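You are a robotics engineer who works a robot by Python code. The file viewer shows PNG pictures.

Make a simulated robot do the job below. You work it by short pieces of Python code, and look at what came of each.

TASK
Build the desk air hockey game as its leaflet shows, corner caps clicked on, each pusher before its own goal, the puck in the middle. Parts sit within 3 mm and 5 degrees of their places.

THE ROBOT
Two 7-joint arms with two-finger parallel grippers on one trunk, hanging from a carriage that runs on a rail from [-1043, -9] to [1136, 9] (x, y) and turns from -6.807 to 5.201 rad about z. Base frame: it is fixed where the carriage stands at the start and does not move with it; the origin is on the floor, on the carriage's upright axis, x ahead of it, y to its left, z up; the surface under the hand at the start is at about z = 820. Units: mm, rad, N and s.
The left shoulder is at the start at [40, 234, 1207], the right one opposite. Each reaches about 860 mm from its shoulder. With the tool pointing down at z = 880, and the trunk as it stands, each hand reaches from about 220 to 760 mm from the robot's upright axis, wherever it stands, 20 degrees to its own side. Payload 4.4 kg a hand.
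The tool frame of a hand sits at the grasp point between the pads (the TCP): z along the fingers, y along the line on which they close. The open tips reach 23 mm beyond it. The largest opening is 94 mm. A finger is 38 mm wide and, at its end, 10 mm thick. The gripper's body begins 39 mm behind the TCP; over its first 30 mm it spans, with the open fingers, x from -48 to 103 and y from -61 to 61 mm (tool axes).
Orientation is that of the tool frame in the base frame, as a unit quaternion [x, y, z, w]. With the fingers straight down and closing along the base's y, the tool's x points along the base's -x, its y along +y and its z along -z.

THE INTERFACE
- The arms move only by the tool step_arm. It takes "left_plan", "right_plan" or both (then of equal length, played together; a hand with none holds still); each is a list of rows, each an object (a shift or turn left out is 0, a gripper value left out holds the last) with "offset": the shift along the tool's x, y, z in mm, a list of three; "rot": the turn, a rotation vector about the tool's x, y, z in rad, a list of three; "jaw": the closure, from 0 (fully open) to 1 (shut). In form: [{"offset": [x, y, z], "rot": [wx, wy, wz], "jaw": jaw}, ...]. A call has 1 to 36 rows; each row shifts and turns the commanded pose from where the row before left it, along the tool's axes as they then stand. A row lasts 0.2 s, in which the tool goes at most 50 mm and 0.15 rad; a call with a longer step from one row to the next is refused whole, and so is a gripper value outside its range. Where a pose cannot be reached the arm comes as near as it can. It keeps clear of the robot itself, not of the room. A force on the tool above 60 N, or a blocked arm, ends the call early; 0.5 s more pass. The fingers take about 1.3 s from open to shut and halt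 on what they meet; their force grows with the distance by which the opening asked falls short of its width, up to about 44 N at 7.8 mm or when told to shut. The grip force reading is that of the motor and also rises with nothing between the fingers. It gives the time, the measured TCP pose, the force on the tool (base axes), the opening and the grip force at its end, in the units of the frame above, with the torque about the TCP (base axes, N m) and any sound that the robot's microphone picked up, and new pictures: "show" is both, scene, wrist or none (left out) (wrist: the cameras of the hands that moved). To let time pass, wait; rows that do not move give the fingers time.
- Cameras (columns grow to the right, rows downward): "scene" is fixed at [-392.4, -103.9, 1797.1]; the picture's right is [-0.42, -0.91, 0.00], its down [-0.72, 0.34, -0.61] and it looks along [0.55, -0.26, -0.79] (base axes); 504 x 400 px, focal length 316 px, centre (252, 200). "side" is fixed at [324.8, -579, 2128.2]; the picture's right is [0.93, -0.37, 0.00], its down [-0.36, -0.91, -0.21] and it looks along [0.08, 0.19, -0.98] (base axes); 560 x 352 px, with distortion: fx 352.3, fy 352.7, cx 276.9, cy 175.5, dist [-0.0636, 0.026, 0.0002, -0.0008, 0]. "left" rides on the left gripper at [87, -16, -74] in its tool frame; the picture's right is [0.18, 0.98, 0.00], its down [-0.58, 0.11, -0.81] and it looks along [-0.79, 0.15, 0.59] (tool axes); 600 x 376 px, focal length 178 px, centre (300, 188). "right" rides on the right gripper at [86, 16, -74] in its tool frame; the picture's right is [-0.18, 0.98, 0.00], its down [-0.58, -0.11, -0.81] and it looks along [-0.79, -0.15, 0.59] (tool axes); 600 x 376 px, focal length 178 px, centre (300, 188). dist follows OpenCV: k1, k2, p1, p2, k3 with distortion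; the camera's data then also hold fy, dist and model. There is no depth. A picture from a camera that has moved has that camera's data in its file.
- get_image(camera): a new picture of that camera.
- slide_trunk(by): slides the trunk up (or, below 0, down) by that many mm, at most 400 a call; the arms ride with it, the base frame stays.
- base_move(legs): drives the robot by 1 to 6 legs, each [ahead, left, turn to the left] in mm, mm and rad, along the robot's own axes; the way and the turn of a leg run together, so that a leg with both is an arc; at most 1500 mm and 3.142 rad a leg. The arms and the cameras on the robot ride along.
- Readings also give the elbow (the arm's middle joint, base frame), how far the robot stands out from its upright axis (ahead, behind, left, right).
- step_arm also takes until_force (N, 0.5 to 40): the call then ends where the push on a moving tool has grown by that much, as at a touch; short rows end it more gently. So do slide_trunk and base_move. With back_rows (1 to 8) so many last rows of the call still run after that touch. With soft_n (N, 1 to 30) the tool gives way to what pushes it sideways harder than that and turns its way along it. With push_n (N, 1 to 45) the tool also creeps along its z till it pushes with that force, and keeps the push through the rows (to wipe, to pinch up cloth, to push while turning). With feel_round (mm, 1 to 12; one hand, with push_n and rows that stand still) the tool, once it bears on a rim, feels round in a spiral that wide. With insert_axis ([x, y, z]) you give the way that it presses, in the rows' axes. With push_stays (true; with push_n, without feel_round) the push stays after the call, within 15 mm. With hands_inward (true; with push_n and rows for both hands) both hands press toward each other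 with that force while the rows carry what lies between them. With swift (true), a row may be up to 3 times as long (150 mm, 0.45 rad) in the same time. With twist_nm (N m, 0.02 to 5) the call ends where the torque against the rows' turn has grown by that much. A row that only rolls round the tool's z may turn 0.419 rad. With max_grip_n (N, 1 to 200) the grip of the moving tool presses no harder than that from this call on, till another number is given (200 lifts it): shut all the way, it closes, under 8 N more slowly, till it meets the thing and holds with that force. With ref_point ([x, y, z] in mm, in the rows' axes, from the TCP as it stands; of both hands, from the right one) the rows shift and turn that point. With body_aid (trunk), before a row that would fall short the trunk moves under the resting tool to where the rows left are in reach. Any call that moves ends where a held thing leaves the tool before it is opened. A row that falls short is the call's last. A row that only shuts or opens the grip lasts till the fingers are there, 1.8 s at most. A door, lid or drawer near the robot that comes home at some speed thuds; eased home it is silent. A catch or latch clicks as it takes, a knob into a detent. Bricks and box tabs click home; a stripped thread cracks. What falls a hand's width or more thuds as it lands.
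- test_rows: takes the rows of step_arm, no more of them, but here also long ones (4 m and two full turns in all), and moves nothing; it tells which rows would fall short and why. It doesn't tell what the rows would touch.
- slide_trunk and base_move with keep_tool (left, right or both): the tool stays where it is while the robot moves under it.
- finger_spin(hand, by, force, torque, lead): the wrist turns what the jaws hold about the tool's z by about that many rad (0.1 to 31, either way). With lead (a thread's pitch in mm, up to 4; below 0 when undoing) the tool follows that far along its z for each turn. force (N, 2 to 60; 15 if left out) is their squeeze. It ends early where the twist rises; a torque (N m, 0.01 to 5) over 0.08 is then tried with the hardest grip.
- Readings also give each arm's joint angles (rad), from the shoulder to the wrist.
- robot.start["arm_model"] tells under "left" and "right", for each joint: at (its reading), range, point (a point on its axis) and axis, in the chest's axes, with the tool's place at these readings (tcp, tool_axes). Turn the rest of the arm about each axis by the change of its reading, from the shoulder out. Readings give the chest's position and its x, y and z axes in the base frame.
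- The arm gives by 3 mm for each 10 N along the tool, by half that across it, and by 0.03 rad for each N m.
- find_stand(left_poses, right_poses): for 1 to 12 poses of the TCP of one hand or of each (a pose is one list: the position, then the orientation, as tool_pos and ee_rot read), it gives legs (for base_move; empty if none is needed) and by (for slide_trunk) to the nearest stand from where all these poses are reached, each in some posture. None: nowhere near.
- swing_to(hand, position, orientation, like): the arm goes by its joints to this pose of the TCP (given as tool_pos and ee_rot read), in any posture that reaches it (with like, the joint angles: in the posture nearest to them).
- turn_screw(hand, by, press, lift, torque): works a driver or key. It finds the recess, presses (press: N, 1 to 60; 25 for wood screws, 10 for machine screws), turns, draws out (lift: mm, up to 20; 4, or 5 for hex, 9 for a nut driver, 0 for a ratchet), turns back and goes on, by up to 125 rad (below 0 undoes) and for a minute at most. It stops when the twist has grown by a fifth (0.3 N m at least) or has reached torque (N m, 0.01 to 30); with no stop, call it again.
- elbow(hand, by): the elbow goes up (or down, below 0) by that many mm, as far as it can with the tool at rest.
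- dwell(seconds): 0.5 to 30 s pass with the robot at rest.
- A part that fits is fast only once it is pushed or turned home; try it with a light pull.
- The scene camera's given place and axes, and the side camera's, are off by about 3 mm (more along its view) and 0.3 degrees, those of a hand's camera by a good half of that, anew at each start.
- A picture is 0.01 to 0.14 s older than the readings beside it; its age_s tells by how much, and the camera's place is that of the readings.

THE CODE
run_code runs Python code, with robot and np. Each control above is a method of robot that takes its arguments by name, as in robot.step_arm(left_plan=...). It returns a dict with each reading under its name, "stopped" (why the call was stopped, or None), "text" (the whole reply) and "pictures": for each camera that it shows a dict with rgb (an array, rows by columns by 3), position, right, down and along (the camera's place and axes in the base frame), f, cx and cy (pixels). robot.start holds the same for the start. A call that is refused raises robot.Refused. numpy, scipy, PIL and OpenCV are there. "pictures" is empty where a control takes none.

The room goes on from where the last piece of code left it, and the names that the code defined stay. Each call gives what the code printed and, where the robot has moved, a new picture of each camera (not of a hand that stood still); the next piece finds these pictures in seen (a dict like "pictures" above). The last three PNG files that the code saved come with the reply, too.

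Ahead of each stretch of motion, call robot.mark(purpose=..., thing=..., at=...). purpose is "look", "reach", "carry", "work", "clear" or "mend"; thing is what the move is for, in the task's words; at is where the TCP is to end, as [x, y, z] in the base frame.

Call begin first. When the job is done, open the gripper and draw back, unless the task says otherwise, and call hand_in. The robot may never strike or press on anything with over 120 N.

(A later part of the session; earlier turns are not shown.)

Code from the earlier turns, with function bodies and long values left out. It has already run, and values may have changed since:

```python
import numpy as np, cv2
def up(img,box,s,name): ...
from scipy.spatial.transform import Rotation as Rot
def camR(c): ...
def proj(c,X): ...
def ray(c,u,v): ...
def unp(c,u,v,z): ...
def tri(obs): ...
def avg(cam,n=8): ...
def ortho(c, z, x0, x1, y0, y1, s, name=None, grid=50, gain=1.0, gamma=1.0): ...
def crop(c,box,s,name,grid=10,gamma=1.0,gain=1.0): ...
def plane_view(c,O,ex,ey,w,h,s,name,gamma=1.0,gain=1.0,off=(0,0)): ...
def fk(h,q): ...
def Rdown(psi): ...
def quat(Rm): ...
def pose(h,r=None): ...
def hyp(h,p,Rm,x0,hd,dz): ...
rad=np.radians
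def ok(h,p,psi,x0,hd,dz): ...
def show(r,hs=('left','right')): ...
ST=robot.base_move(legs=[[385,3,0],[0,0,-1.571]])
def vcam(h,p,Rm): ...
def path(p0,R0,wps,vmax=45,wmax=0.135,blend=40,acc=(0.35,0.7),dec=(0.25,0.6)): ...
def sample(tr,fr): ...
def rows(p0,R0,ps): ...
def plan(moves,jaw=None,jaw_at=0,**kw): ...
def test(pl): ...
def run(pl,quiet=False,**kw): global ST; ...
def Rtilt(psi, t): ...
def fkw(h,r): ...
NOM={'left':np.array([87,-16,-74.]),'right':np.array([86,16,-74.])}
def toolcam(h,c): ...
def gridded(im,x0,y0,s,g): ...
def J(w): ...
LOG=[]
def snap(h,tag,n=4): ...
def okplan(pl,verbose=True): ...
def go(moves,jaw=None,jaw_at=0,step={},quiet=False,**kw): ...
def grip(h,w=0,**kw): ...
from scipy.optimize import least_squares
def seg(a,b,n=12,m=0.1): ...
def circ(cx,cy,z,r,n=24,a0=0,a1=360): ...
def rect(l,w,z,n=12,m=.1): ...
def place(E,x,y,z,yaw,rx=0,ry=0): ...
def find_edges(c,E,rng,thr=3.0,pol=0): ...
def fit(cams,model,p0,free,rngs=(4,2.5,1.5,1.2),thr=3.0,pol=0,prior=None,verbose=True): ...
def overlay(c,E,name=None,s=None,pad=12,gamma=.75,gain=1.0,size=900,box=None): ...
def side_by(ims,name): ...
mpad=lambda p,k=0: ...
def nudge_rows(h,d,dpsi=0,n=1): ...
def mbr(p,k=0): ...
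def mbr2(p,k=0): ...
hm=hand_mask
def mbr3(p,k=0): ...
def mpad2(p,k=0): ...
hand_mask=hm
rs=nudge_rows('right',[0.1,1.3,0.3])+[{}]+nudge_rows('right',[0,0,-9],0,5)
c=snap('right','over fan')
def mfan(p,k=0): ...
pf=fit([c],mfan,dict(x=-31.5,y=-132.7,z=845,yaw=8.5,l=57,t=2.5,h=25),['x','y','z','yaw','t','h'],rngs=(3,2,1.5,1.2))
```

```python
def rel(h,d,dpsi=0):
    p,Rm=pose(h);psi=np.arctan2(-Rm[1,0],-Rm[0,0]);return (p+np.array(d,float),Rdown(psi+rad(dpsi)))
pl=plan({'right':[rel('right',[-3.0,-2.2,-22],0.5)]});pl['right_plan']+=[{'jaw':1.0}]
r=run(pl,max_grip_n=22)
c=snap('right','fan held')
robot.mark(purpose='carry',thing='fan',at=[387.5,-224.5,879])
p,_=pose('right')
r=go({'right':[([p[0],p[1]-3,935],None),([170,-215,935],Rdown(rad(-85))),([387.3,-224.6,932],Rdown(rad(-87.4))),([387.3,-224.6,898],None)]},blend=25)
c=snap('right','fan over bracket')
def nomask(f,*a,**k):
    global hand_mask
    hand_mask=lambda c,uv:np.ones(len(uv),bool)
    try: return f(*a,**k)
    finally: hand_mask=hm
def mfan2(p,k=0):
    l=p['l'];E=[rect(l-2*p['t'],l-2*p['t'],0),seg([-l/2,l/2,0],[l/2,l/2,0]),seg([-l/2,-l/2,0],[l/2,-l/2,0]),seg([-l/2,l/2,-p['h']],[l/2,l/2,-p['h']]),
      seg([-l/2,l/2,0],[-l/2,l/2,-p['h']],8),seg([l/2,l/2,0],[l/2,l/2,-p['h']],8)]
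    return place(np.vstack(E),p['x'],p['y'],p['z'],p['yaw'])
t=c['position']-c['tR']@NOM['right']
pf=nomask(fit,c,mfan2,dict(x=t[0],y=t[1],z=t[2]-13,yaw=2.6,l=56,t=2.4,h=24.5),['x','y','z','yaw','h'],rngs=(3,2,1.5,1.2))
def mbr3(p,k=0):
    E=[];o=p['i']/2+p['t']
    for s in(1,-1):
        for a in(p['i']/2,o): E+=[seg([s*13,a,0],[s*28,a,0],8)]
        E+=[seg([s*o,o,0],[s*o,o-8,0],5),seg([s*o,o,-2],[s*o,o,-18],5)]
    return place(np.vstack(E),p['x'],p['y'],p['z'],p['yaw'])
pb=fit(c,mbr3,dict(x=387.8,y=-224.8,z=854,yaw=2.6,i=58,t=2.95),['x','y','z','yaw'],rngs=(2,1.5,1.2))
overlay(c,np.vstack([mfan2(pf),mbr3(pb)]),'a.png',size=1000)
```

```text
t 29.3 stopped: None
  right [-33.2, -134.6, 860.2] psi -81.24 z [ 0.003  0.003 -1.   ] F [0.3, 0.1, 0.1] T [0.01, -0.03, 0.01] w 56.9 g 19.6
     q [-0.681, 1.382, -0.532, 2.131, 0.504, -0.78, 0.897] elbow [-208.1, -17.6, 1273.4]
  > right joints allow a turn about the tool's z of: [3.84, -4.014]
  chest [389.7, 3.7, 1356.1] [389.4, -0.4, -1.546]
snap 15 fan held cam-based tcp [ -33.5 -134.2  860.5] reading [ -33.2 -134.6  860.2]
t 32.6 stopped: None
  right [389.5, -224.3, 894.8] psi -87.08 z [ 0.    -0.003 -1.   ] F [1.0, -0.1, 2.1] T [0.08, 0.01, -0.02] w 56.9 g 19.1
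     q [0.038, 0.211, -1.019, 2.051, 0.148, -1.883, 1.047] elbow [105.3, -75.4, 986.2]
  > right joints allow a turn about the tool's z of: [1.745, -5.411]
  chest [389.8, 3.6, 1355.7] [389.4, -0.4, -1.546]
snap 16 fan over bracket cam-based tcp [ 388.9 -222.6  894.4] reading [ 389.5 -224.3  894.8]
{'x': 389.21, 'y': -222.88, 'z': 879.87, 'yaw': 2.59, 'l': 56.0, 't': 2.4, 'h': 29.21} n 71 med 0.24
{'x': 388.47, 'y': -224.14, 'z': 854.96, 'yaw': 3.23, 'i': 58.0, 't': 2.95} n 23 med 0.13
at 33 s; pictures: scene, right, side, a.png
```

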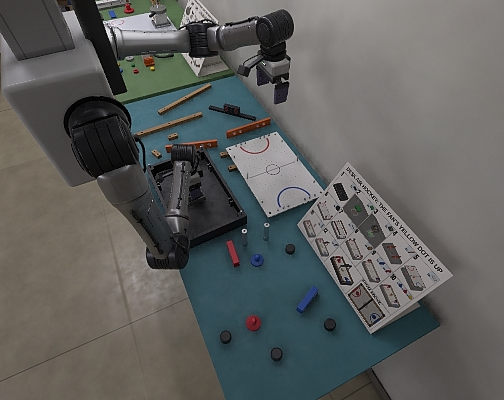

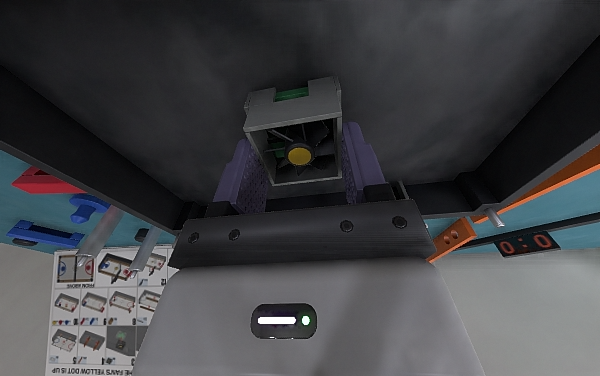

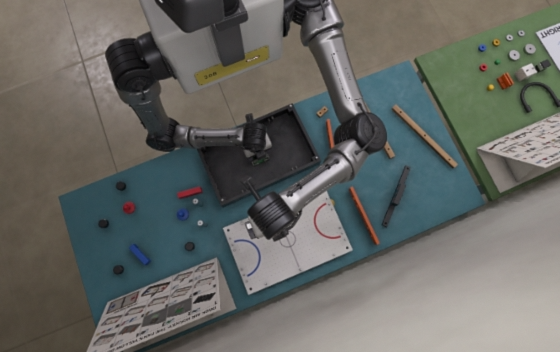

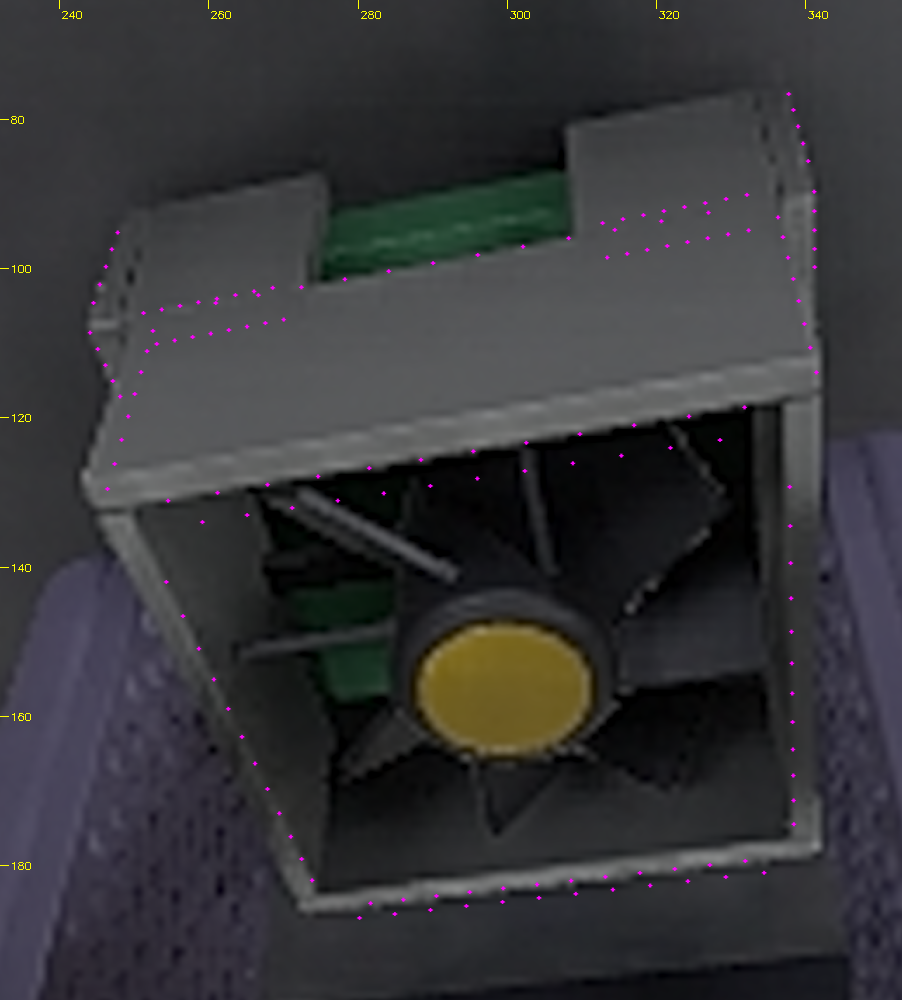

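```python
c=LOG[16]
pf=nomask(fit,c,mfan2,dict(x=388.8,y=-220.6,z=881.5,yaw=2.8,l=56,t=2.4,h=25),['x','y','z','yaw','h'],rngs=(1.5,1.5,1.2))
def mbr4(p,k=0):
    E=[];o=p['i']/2+p['t']
    for s in(1,-1):
        E+=[seg([s*13,o,-p['h']],[s*31,o,-p['h']],8),seg([s*o,o,0],[s*o,o-5,0],4),seg([s*o,o,-2],[s*o,o,-18],7)]
    E+=[seg([-o,o,0],[-o+2.5,o,0],3),seg([o,o,0],[o-2.5,o,0],3)]
    return place(np.vstack(E),p['x'],p['y'],p['z'],p['yaw'])
p13=fit(LOG[13],mbr3,dict(x=387.8,y=-224.8,z=854,yaw=2.6,i=58,t=2.95),['x','y','z','yaw'],rngs=(2,1.5,1.2))
p13=fit(LOG[13],mbr4,dict(p13,h=22),['h'],rngs=(2,1.5,1.2))
pb=fit(c,mbr4,dict(p13,x=388.5),['x','y','z','yaw'],rngs=(2,1.5,1.2),thr=1.5)
pb=fit(c,mbr4,dict(pb,z=pf['z']-25.3,y=-223),['x','y','yaw'],rngs=(2,1.5,1.2),thr=1.5)
overlay(c,np.vstack([mfan2(pf),mbr4(pb)]),'a.png',size=1000)
```

```text
{'x': 389.16, 'y': -222.68, 'z': 880.1, 'yaw': 2.54, 'l': 56.0, 't': 2.4, 'h': 29.02} n 66 med 0.22
{'x': 389.07, 'y': -224.36, 'z': 855.05, 'yaw': 6.34, 'i': 58.0, 't': 2.95} n 42 med 0.26
{'x': 389.07, 'y': -224.36, 'z': 855.05, 'yaw': 6.34, 'i': 58.0, 't': 2.95, 'h': 20.94} n 33 med 0.24
{'x': 389.41, 'y': -223.44, 'z': 854.86, 'yaw': 5.82, 'i': 58.0, 't': 2.95, 'h': 20.94} n 42 med 0.24
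{'x': 389.38, 'y': -223.5, 'z': 854.8, 'yaw': 5.75, 'i': 58.0, 't': 2.95, 'h': 20.94} n 44 med 0.25
at 33 s; pictures: a.png
```

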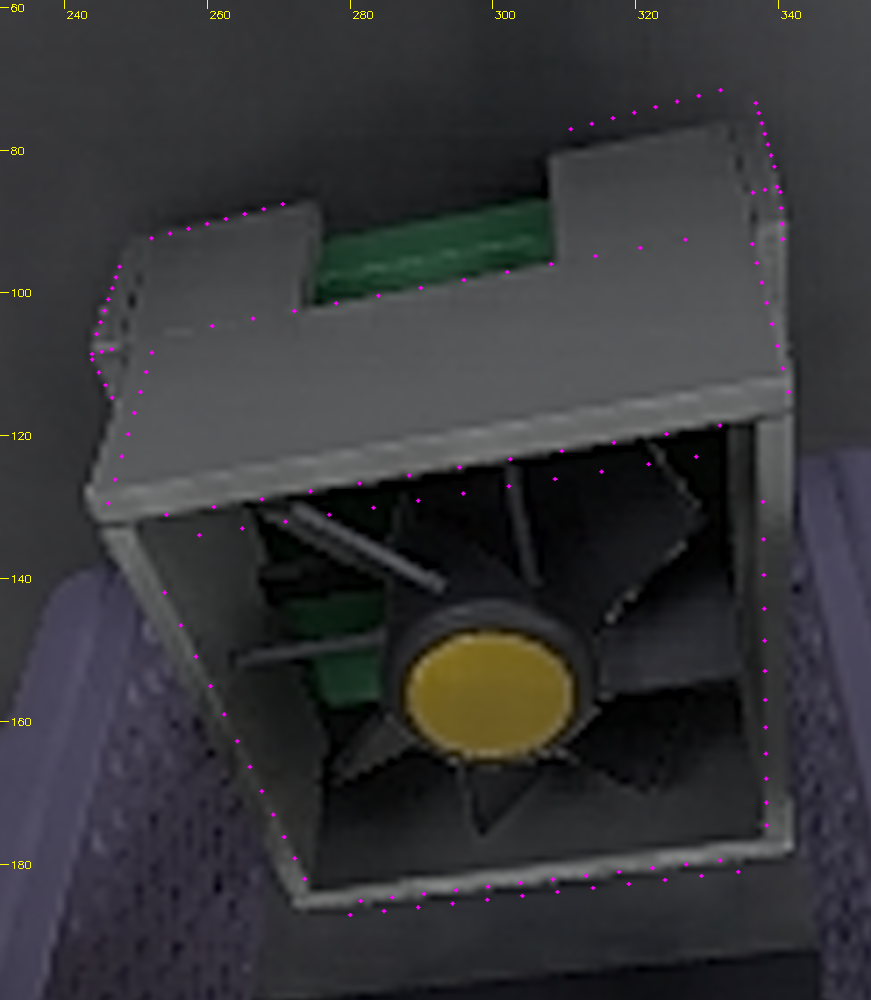

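```python
def pnp(c,pairs,p0,free,verbose=True):
    M=np.array([list(a)+[1,0,0] for a,b in pairs],float);U=np.array([b for a,b in pairs],float)
    def res(x):
        q=dict(p0);q.update(zip(free,x));return (proj(c,place(M,q['x'],q['y'],q['z'],q['yaw'],q.get('rx',0),q.get('ry',0))[:,:3])-U).ravel()
    s=least_squares(res,[p0[f] for f in free]);q=dict(p0);q.update(zip(free,s.x))
    if verbose:print('pnp',{k:round(float(v),2) for k,v in q.items()},'res',s.fun.round(1))
    return q
XYZA=['x','y','z','yaw']
c=LOG[16]
pf=pnp(c,[((-28,28,0),(243,127.3)),((28,28,0),(342,111)),((-28,-28,0),(272,186.3)),((28,-28,0),(342,178))],dict(x=388,y=-220,z=881,yaw=2.6,l=56,t=2.4,h=25),XYZA)
pf=nomask(fit,c,mfan2,pf,XYZA+['h'],rngs=(1,.8))
p13=pnp(LOG[13],[((-32,32,0),(239.6,122.3)),((32,32,0),(345.5,103.3)),((-32,-32,0),(271.5,185)),((32,-32,0),(344.5,176))],dict(x=388,y=-225,z=854,yaw=2.6,i=58,t=2.95,h=21),XYZA)
p13=fit(LOG[13],mbr4,p13,XYZA+['h'],rngs=(1.2,.8))
h=p13['h']
pb=pnp(c,[((-32,32,0),(243.8,106.8)),((32,32,0),(341,90)),((-32,32,-h),(247.8,92.3)),((32,32,-h),(337.5,75.3))],p13,XYZA)
pb=fit(c,mbr4,pb,XYZA,rngs=(1,.8),thr=1.5)
overlay(c,np.vstack([mfan2(pf),mbr4(pb)]),'a.png',size=1000)
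```

```text
pnp {'x': 389.1, 'y': -219.07, 'z': 880.61, 'yaw': 2.59, 'l': 56.0, 't': 2.4, 'h': 25.0} res [-0.5  0.4  0.5  0.1  0.3 -0.6 -0.3 -0.2]
{'x': 388.96, 'y': -220.27, 'z': 880.03, 'yaw': 2.69, 'l': 56.0, 't': 2.4, 'h': 28.06} n 90 med 0.23
pnp {'x': 387.83, 'y': -225.64, 'z': 855.44, 'yaw': 2.56, 'i': 58.0, 't': 2.95, 'h': 21.0} res [-0.3  0.2  0.2  0.1  0.3 -0.4 -0.1 -0. ]
{'x': 387.75, 'y': -225.78, 'z': 855.39, 'yaw': 2.62, 'i': 58.0, 't': 2.95, 'h': 20.97} n 44 med 0.10
pnp {'x': 387.95, 'y': -224.54, 'z': 855.26, 'yaw': 2.13, 'i': 58.0, 't': 2.95, 'h': 20.97} res [-0.6  0.4  0.3  0.1  0.8 -0.5 -0.5 -0. ]
{'x': 388.24, 'y': -224.61, 'z': 855.3, 'yaw': 2.58, 'i': 58.0, 't': 2.95, 'h': 20.97} n 44 med 0.14
at 33 s; pictures: a.png
```

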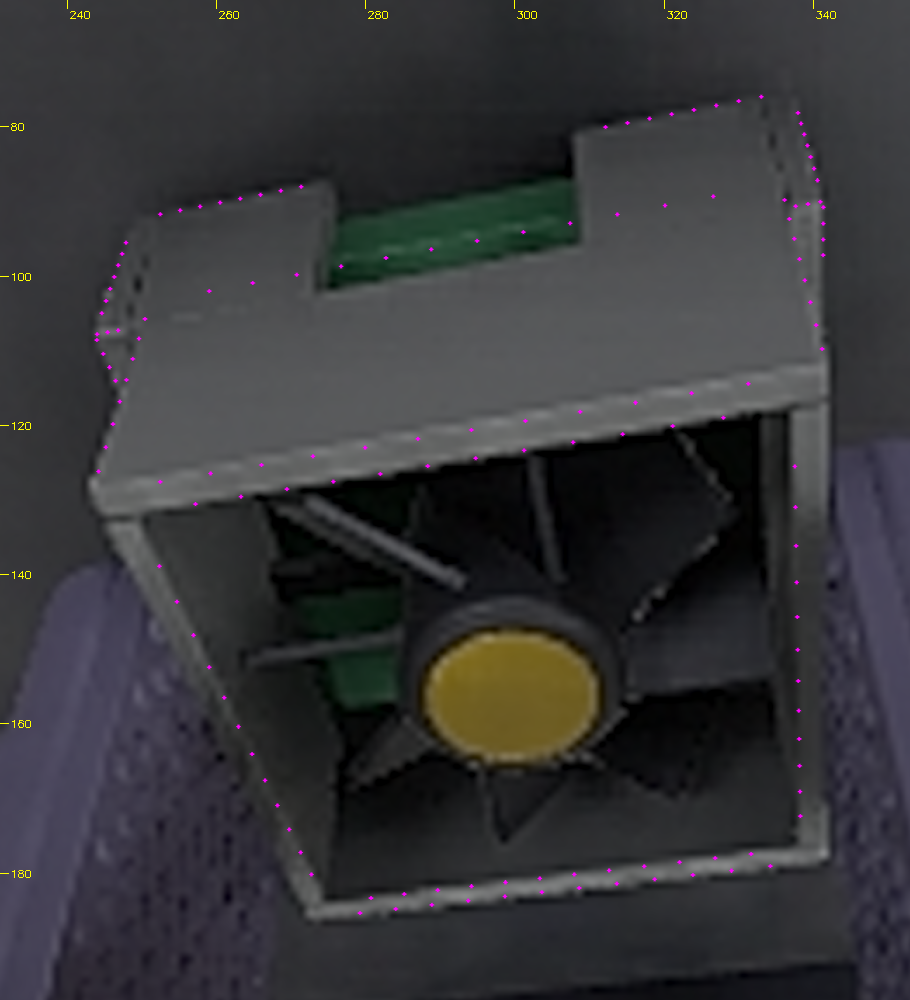

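```python
def skew(v): return np.array([[0,-v[2],v[1]],[v[2],0,-v[0]],[-v[1],v[0],0.]])
KF={}
def meas(h): return np.array(ST[h+'_tool_pos'],float),Rot.from_quat(ST[h+'_ee_rot']).as_matrix()
def kf_reset(h):
    p,Rm=meas(h);KF[h]=[p,Rm,np.diag([1.2**2]*3+[.003**2]*3)]
def kf_update(h,p,Rm,sp=1.1,sr=.003):
    x,Q,Pm=KF[h];y=np.r_[p-x,Rot.from_matrix(Rm@Q.T).as_rotvec()]
    K=Pm@np.linalg.inv(Pm+np.diag([sp**2]*3+[sr**2]*3));d=K@y
    KF[h]=[x+d[:3],Rot.from_rotvec(d[3:]).as_matrix()@Q,(np.eye(6)-K)@Pm];return y
def kf_rows(h,rs):
    x,Q,Pm=KF[h];x0=x.copy()
    for r in rs:
        x=x+Q@np.array(r.get('offset',[0,0,0]),float);Q=Q@Rot.from_rotvec(r.get('rot',[0,0,0])).as_matrix()
    F=np.eye(6);F[:3,3:]=-skew(x-x0);L=np.linalg.norm(x-x0)
    KF[h]=[x,Q,F@Pm@F.T+np.diag([(.1+.001*L)**2]*3+[(1e-4+1e-6*L)**2]*3)]
def pose(h,r=None):
    if r is not None: return np.array(r[h+'_tool_pos'],float),Rot.from_quat(r[h+'_ee_rot']).as_matrix()
    return KF[h][0].copy(),KF[h][1].copy()
def run(pl,quiet=False,**kw):
    global ST
    n=len(next(iter(pl.values())));inn={}
    for i in range(0,n,36):
        part={k:v[i:i+36] for k,v in pl.items()}
        r=robot.step_arm(**part,**kw);ST=dict(ST,**r)
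        odd=bool(r['stopped']) or 'out of reach' in r['text'] or any(k in kw for k in('push_n','soft_n','feel_round'))
        for k,v in part.items():
            h=k[:-5]
            if odd:
                p,Rm=meas(h);Q0=KF[h][1];Pm=KF[h][2].copy();Pm[:3,:]=0;Pm[:,:3]=0;Pm[:3,:3]=np.eye(3)*1.2**2
                turn=sum(np.linalg.norm(x.get('rot',[0,0,0])) for x in v)
                if turn>.005 or 'soft_n' in kw: kf_reset(h)
                else: KF[h]=[p,Q0,Pm]
            else:
                kf_rows(h,v);inn[h]=kf_update(h,*meas(h))
        if r['stopped'] or 'out of reach' in r['text']:break
    if not quiet:
        show(r,[k[:-5] for k in pl])
        for h,y in inn.items():print('  off aim',h,y[:3].round(1),np.degrees(y[3:]).round(2))
    return r
def show(r,hs=('left','right')):
    print('t',r.get('time_s'),'stopped:',r.get('stopped'))
    for h in hs:
        if h+'_tool_pos' in r:
            Rm=Rot.from_quat(r[h+'_ee_rot']).as_matrix()
            print(' ',h,r[h+'_tool_pos'],'psi %.2f'%np.degrees(np.arctan2(-Rm[1,0],-Rm[0,0])),'z',np.round(Rm[:,2],3),'F',r.get(h+'_ft_force'),'T',r.get(h+'_wrist_torque'),'w',r.get(h+'_grip_width'),'g',r.get(h+'_gripper_force'))
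            print('     q',r.get(h+'_joint angles'),'elbow',r.get(h+'_elbow'))
    known=('time_s','left_','right_','trunk travel','robot x','stands out','chest ','stopped in')
    for l in r['text'].split('\n'):
        if not l.startswith(known) and 'joints allow' not in l: print('  >',l)
    for k in r:
        if 'mean' in k or 'sound' in k: print('  >>',k,r[k])
def snap(h,tag,n=4):
    c=avg(h,n);p,Rm=meas(h);c.update(hand=h,tag=tag,tp=p,tR=Rm,w=ST[h+'_grip_width'],kp=KF[h][0].copy(),kR=KF[h][1].copy());LOG.append(c)
    c['t']=c['position']-c['kR']@NOM[h]
    print('snap',len(LOG)-1,tag,'cam tcp',c['t'].round(1),'reading',p,'filter',c['kp'].round(1));return c
for h in('left','right'):kf_reset(h)
rs=nudge_rows('right',[0,0,1.6])+nudge_rows('right',[-0.8,-4.1,0])+[{}]+nudge_rows('right',[0,0,-16],0,5)
r=run({'right_plan':rs},until_force=4)
c=snap('right','fan in')
crop(c,(225,70,365,200),7,'a.png',gamma=.7)
```

```text
t 34.2 stopped: stopped in row 5 (right hand): the force on the tool changed by as much as was asked; the commanded pose now lies on the row's line, as far along as the tool got
  right [386.1, -228.6, 893.6] psi -87.08 z [ 0.    -0.003 -1.   ] F [-0.3, -0.7, 0.4] T [0.03, 0.02, 0.0] w 56.9 g 18.9
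     q [0.042, 0.213, -1.011, 2.047, 0.154, -1.883, 1.04] elbow [101.0, -77.7, 982.4]
snap 17 fan in cam tcp [ 386.9 -226.9  894.2] reading [ 386.1 -228.6  893.6] filter [ 386.1 -228.6  893.6]
at 34 s; pictures: scene, right, side, a.png
```

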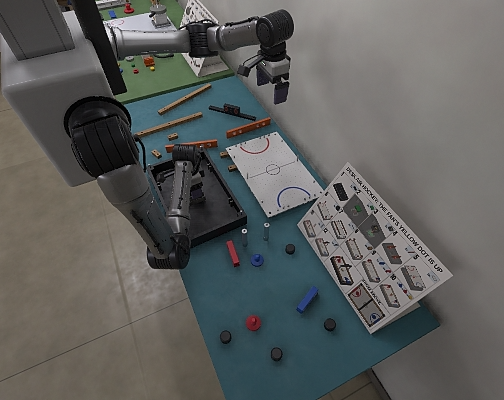

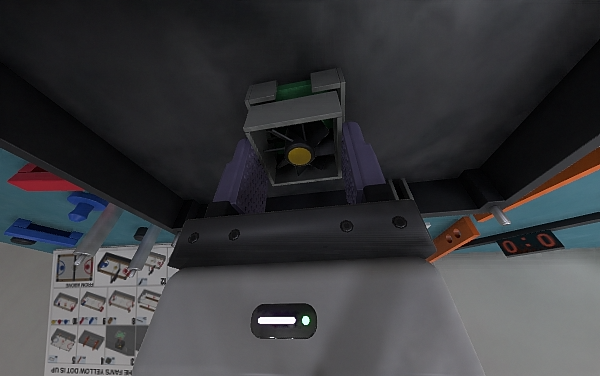

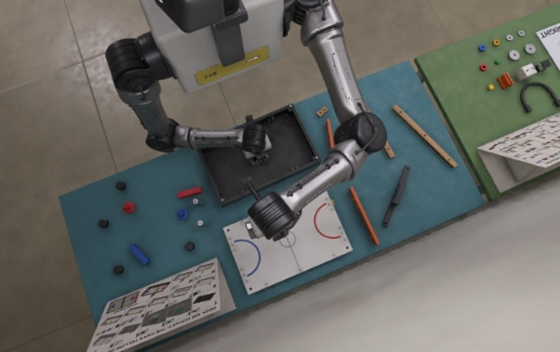

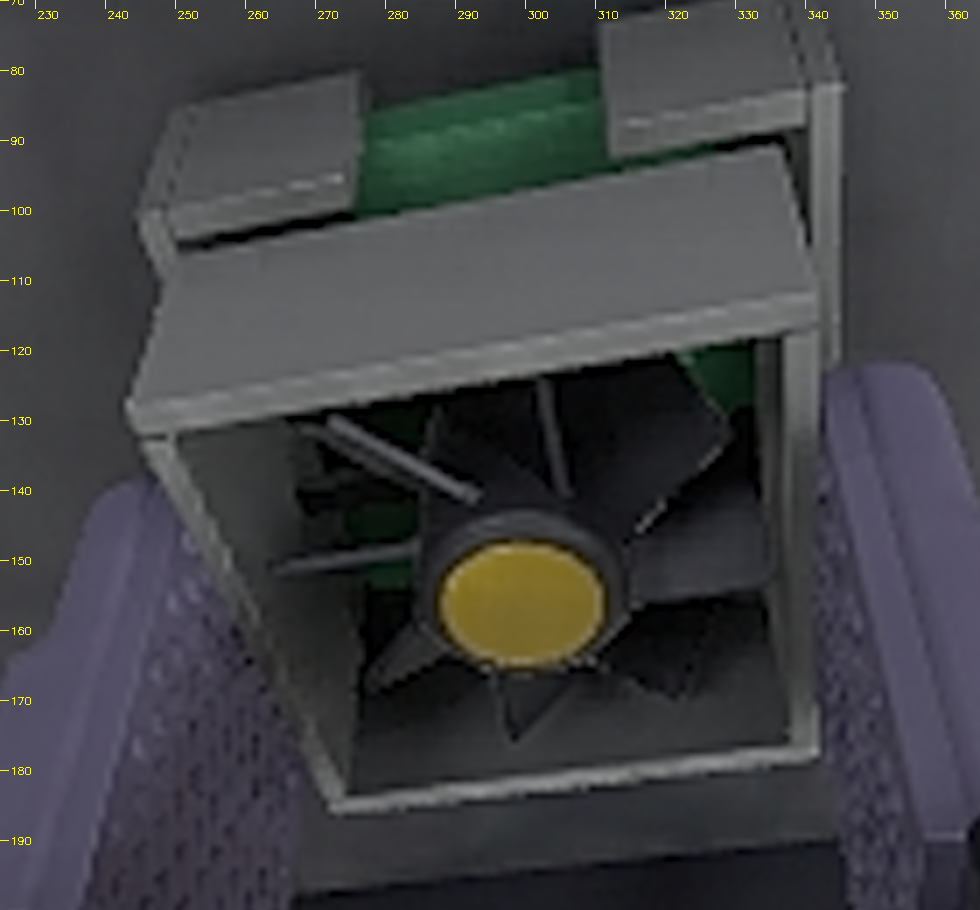

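```python
rs=nudge_rows('right',[1.6,0.3,0.8])+[{}]+nudge_rows('right',[0,0,-15],0,5)
r=run({'right_plan':rs},until_force=4)
c=snap('right','fan in')
crop(c,(225,70,365,200),7,'a.png',gamma=.7)
```

```text
t 35.5 stopped: stopped in row 4 (right hand): the force on the tool changed by as much as was asked; the commanded pose now lies on the row's line, as far along as the tool got
  right [388.5, -227.6, 894.5] psi -87.08 z [-0.001 -0.004 -1.   ] F [-0.2, 0.6, -0.1] T [0.01, -0.01, 0.01] w 56.9 g 19.8
     q [0.04, 0.209, -1.014, 2.047, 0.148, -1.883, 1.042] elbow [105.8, -76.9, 985.0]
snap 18 fan in cam tcp [ 387.6 -225.6  894.3] reading [ 388.5 -227.6  894.5] filter [ 388.5 -227.6  894.5]
at 36 s; pictures: scene, side, a.png
```

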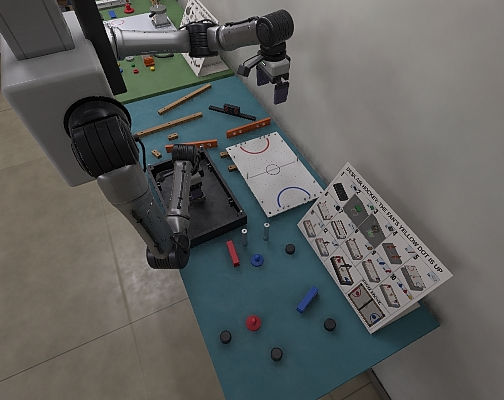

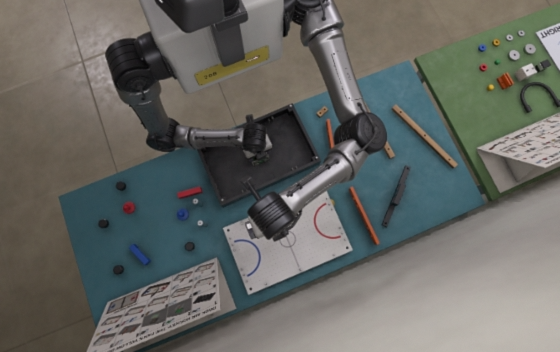

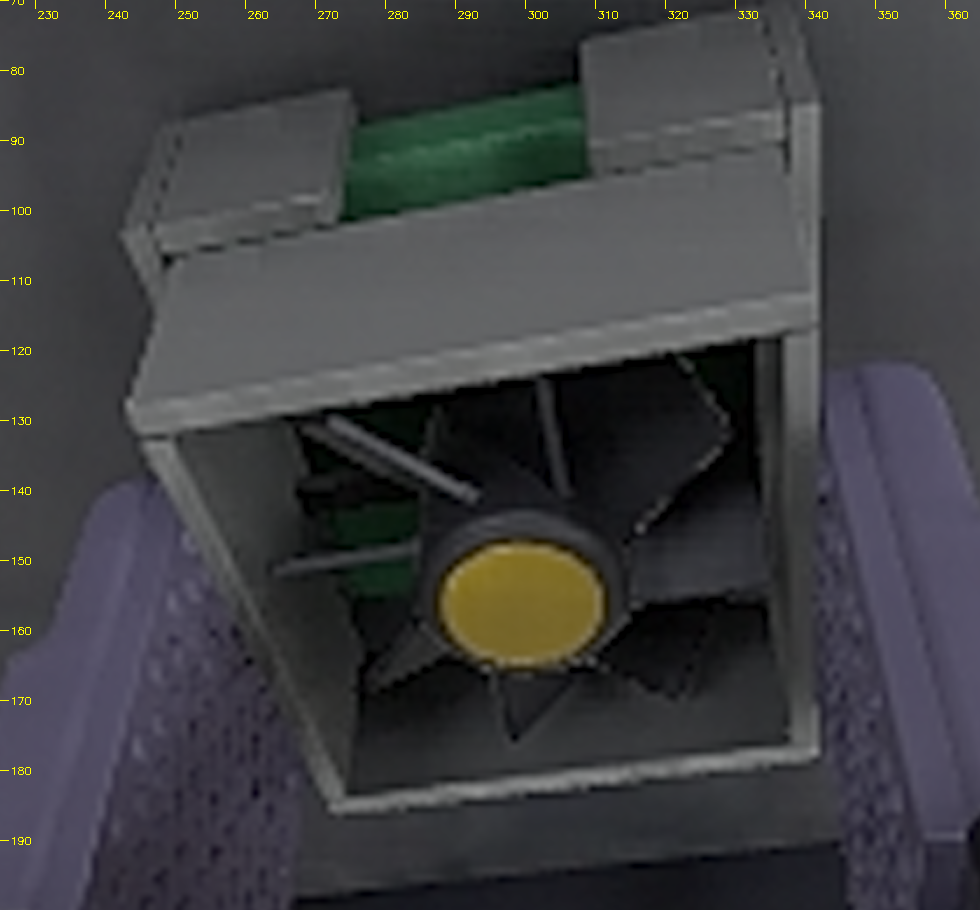

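```python
r=run({'right_plan':[{},{}]},push_n=6,feel_round=2)
c=snap('right','fan in')
crop(c,(225,70,365,200),7,'a.png',gamma=.7)
```

```text
t 40.3 stopped: stopped in row 2 (right hand): it sank and bears again, or is held from two sides; the commanded pose is now the measured one
  right [387.8, -228.8, 882.1] psi -87.57 z [ 0.001  0.001 -1.   ] F [-0.6, 0.6, 0.8] T [0.01, 0.01, 0.0] w 56.9 g 19.1
     q [0.033, 0.213, -1.005, 2.014, 0.148, -1.847, 1.038] elbow [104.8, -72.4, 983.9]
  > the right tool went since the first touch: [-0.2, -1.7, -12.1]
  >> left_mean force [-0.02, -0.02, -0.03]
  >> right_mean force [0.15, 0.07, 3.49]
snap 19 fan in cam tcp [ 387.6 -228.   882.8] reading [ 387.8 -228.8  882.1] filter [ 387.8 -228.8  882.1]
at 40 s; pictures: scene, right, side, a.png
```

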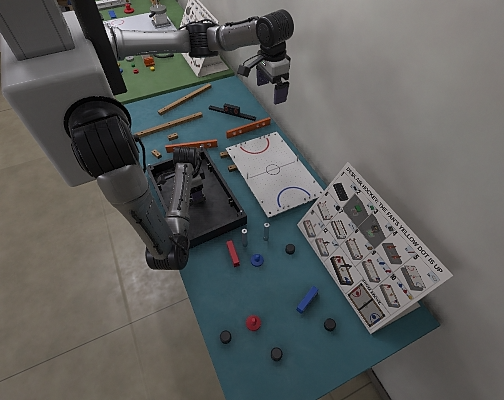

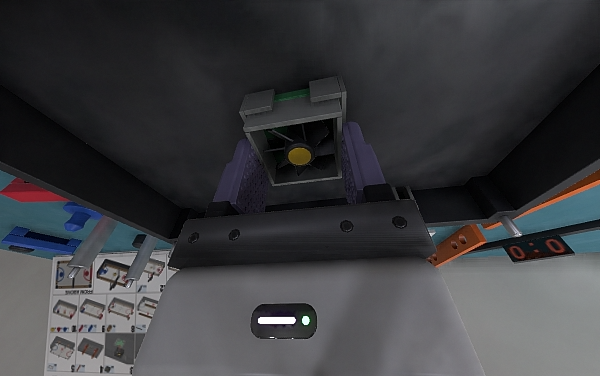

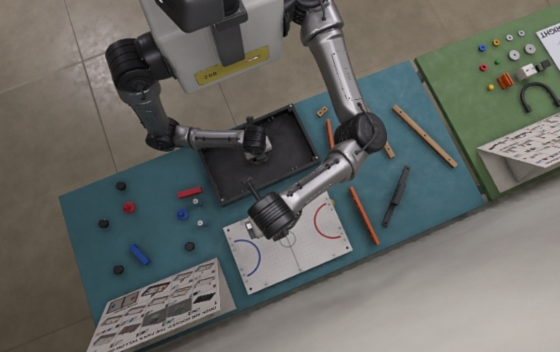

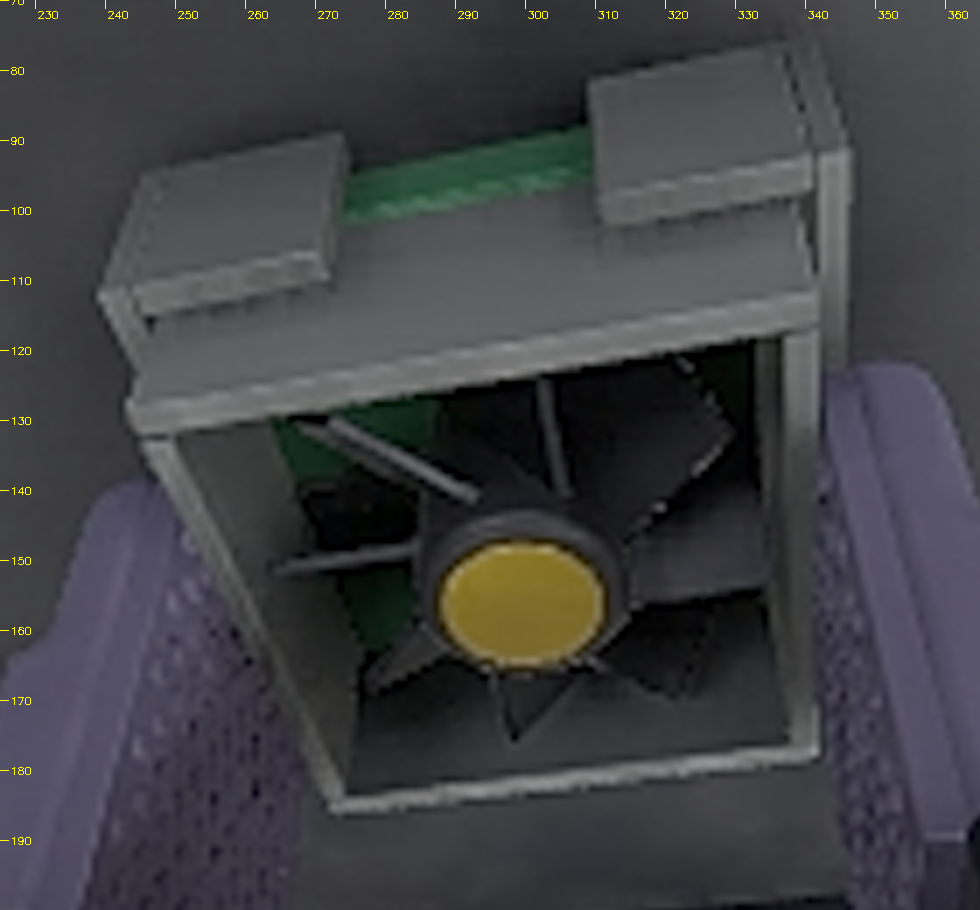

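```python
robot.mark(purpose='clear',thing='fan',at=[387.8,-228.8,950])
r=run({'right_plan':[{'jaw':J(82)}]},quiet=True)
c=snap('right','fan released')
robot.mark(purpose='reach',thing='first rib',at=[653.5,-309,965])
r=go({'right':[([387.8,-230,965],None),([290,-400,975],Rdown(rad(-45))),([180,-555,965],Rdown(rad(0.5)))],
      'left':[([560,-400,1090],Rdown(rad(-100))),([653.5,-309,965],Rdown(rad(-105.9)))]},jaw={'left':J(45)},blend=50)
cr=snap('right','over deck end');cl=snap('left','over rib A')
```

```text
snap 20 fan released cam tcp [ 387.3 -227.8  882.7] reading [ 387.8 -228.8  882.1] filter [ 387.8 -228.8  882.1]
t 44.7 stopped: None
  right [174.8, -555.4, 966.2] psi 0.11 z [ 0.    -0.002 -1.   ] F [-0.3, -0.3, -0.5] T [0.0, 0.02, 0.02] w 82.2 g 0.1
     q [0.944, 0.641, -1.237, 1.475, 1.087, -1.459, -0.771] elbow [-37.3, -311.7, 1178.4]
  left [656.4, -306.8, 965.6] psi -105.85 z [ 0.003 -0.    -1.   ] F [0.4, -0.1, 0.1] T [0.04, 0.0, -0.02] w 44.8 g 0.0
     q [0.96, 1.065, -1.665, 2.253, 0.92, -1.299, 0.998] elbow [940.5, -193.9, 1235.1]
  off aim right [-5.2 -0.4  1.2] [-0.11 -0.   -0.39]
  off aim left [2.9 2.2 0.6] [-0.02 -0.16  0.05]
snap 21 over deck end cam tcp [ 174.8 -554.6  964.3] reading [ 174.8 -555.4  966.2] filter [ 177.1 -554.7  965.7]
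snap 22 over rib A cam tcp [ 654.2 -308.4  966.7] reading [ 656.4 -306.8  965.6] filter [ 655.5 -307.5  965.7]
at 45 s; pictures: scene, right, left, side
```

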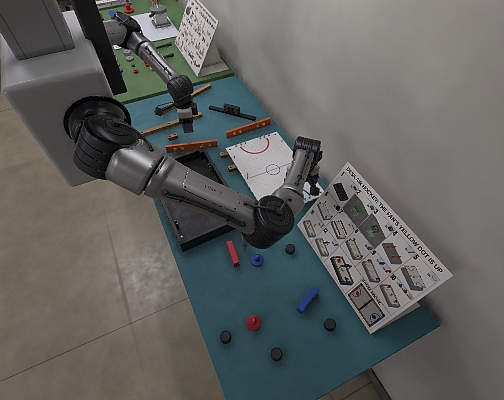

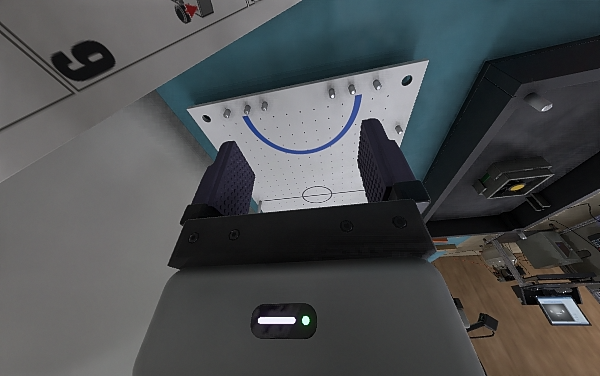

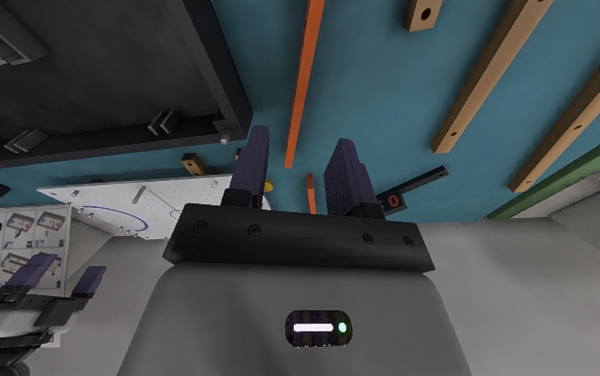

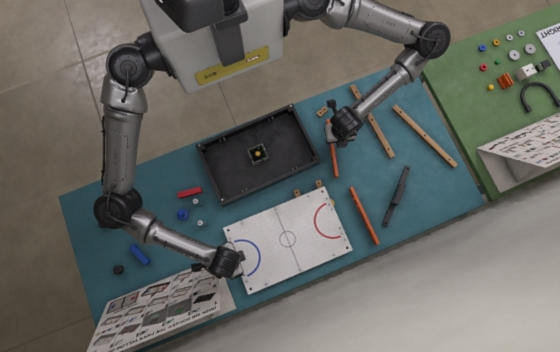

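```python
crop(LOG[22],(0,0,350,200),4.4,'a.png',grid=20,gamma=.55)
crop(LOG[21],(180,45,450,165),5.6,'b.png',grid=20,gamma=.8)
crop(LOG[21],(420,30,600,240),5.6,'c.png',grid=20,gamma=.55)
```

```text
at 45 s; pictures: a.png, b.png, c.png
```

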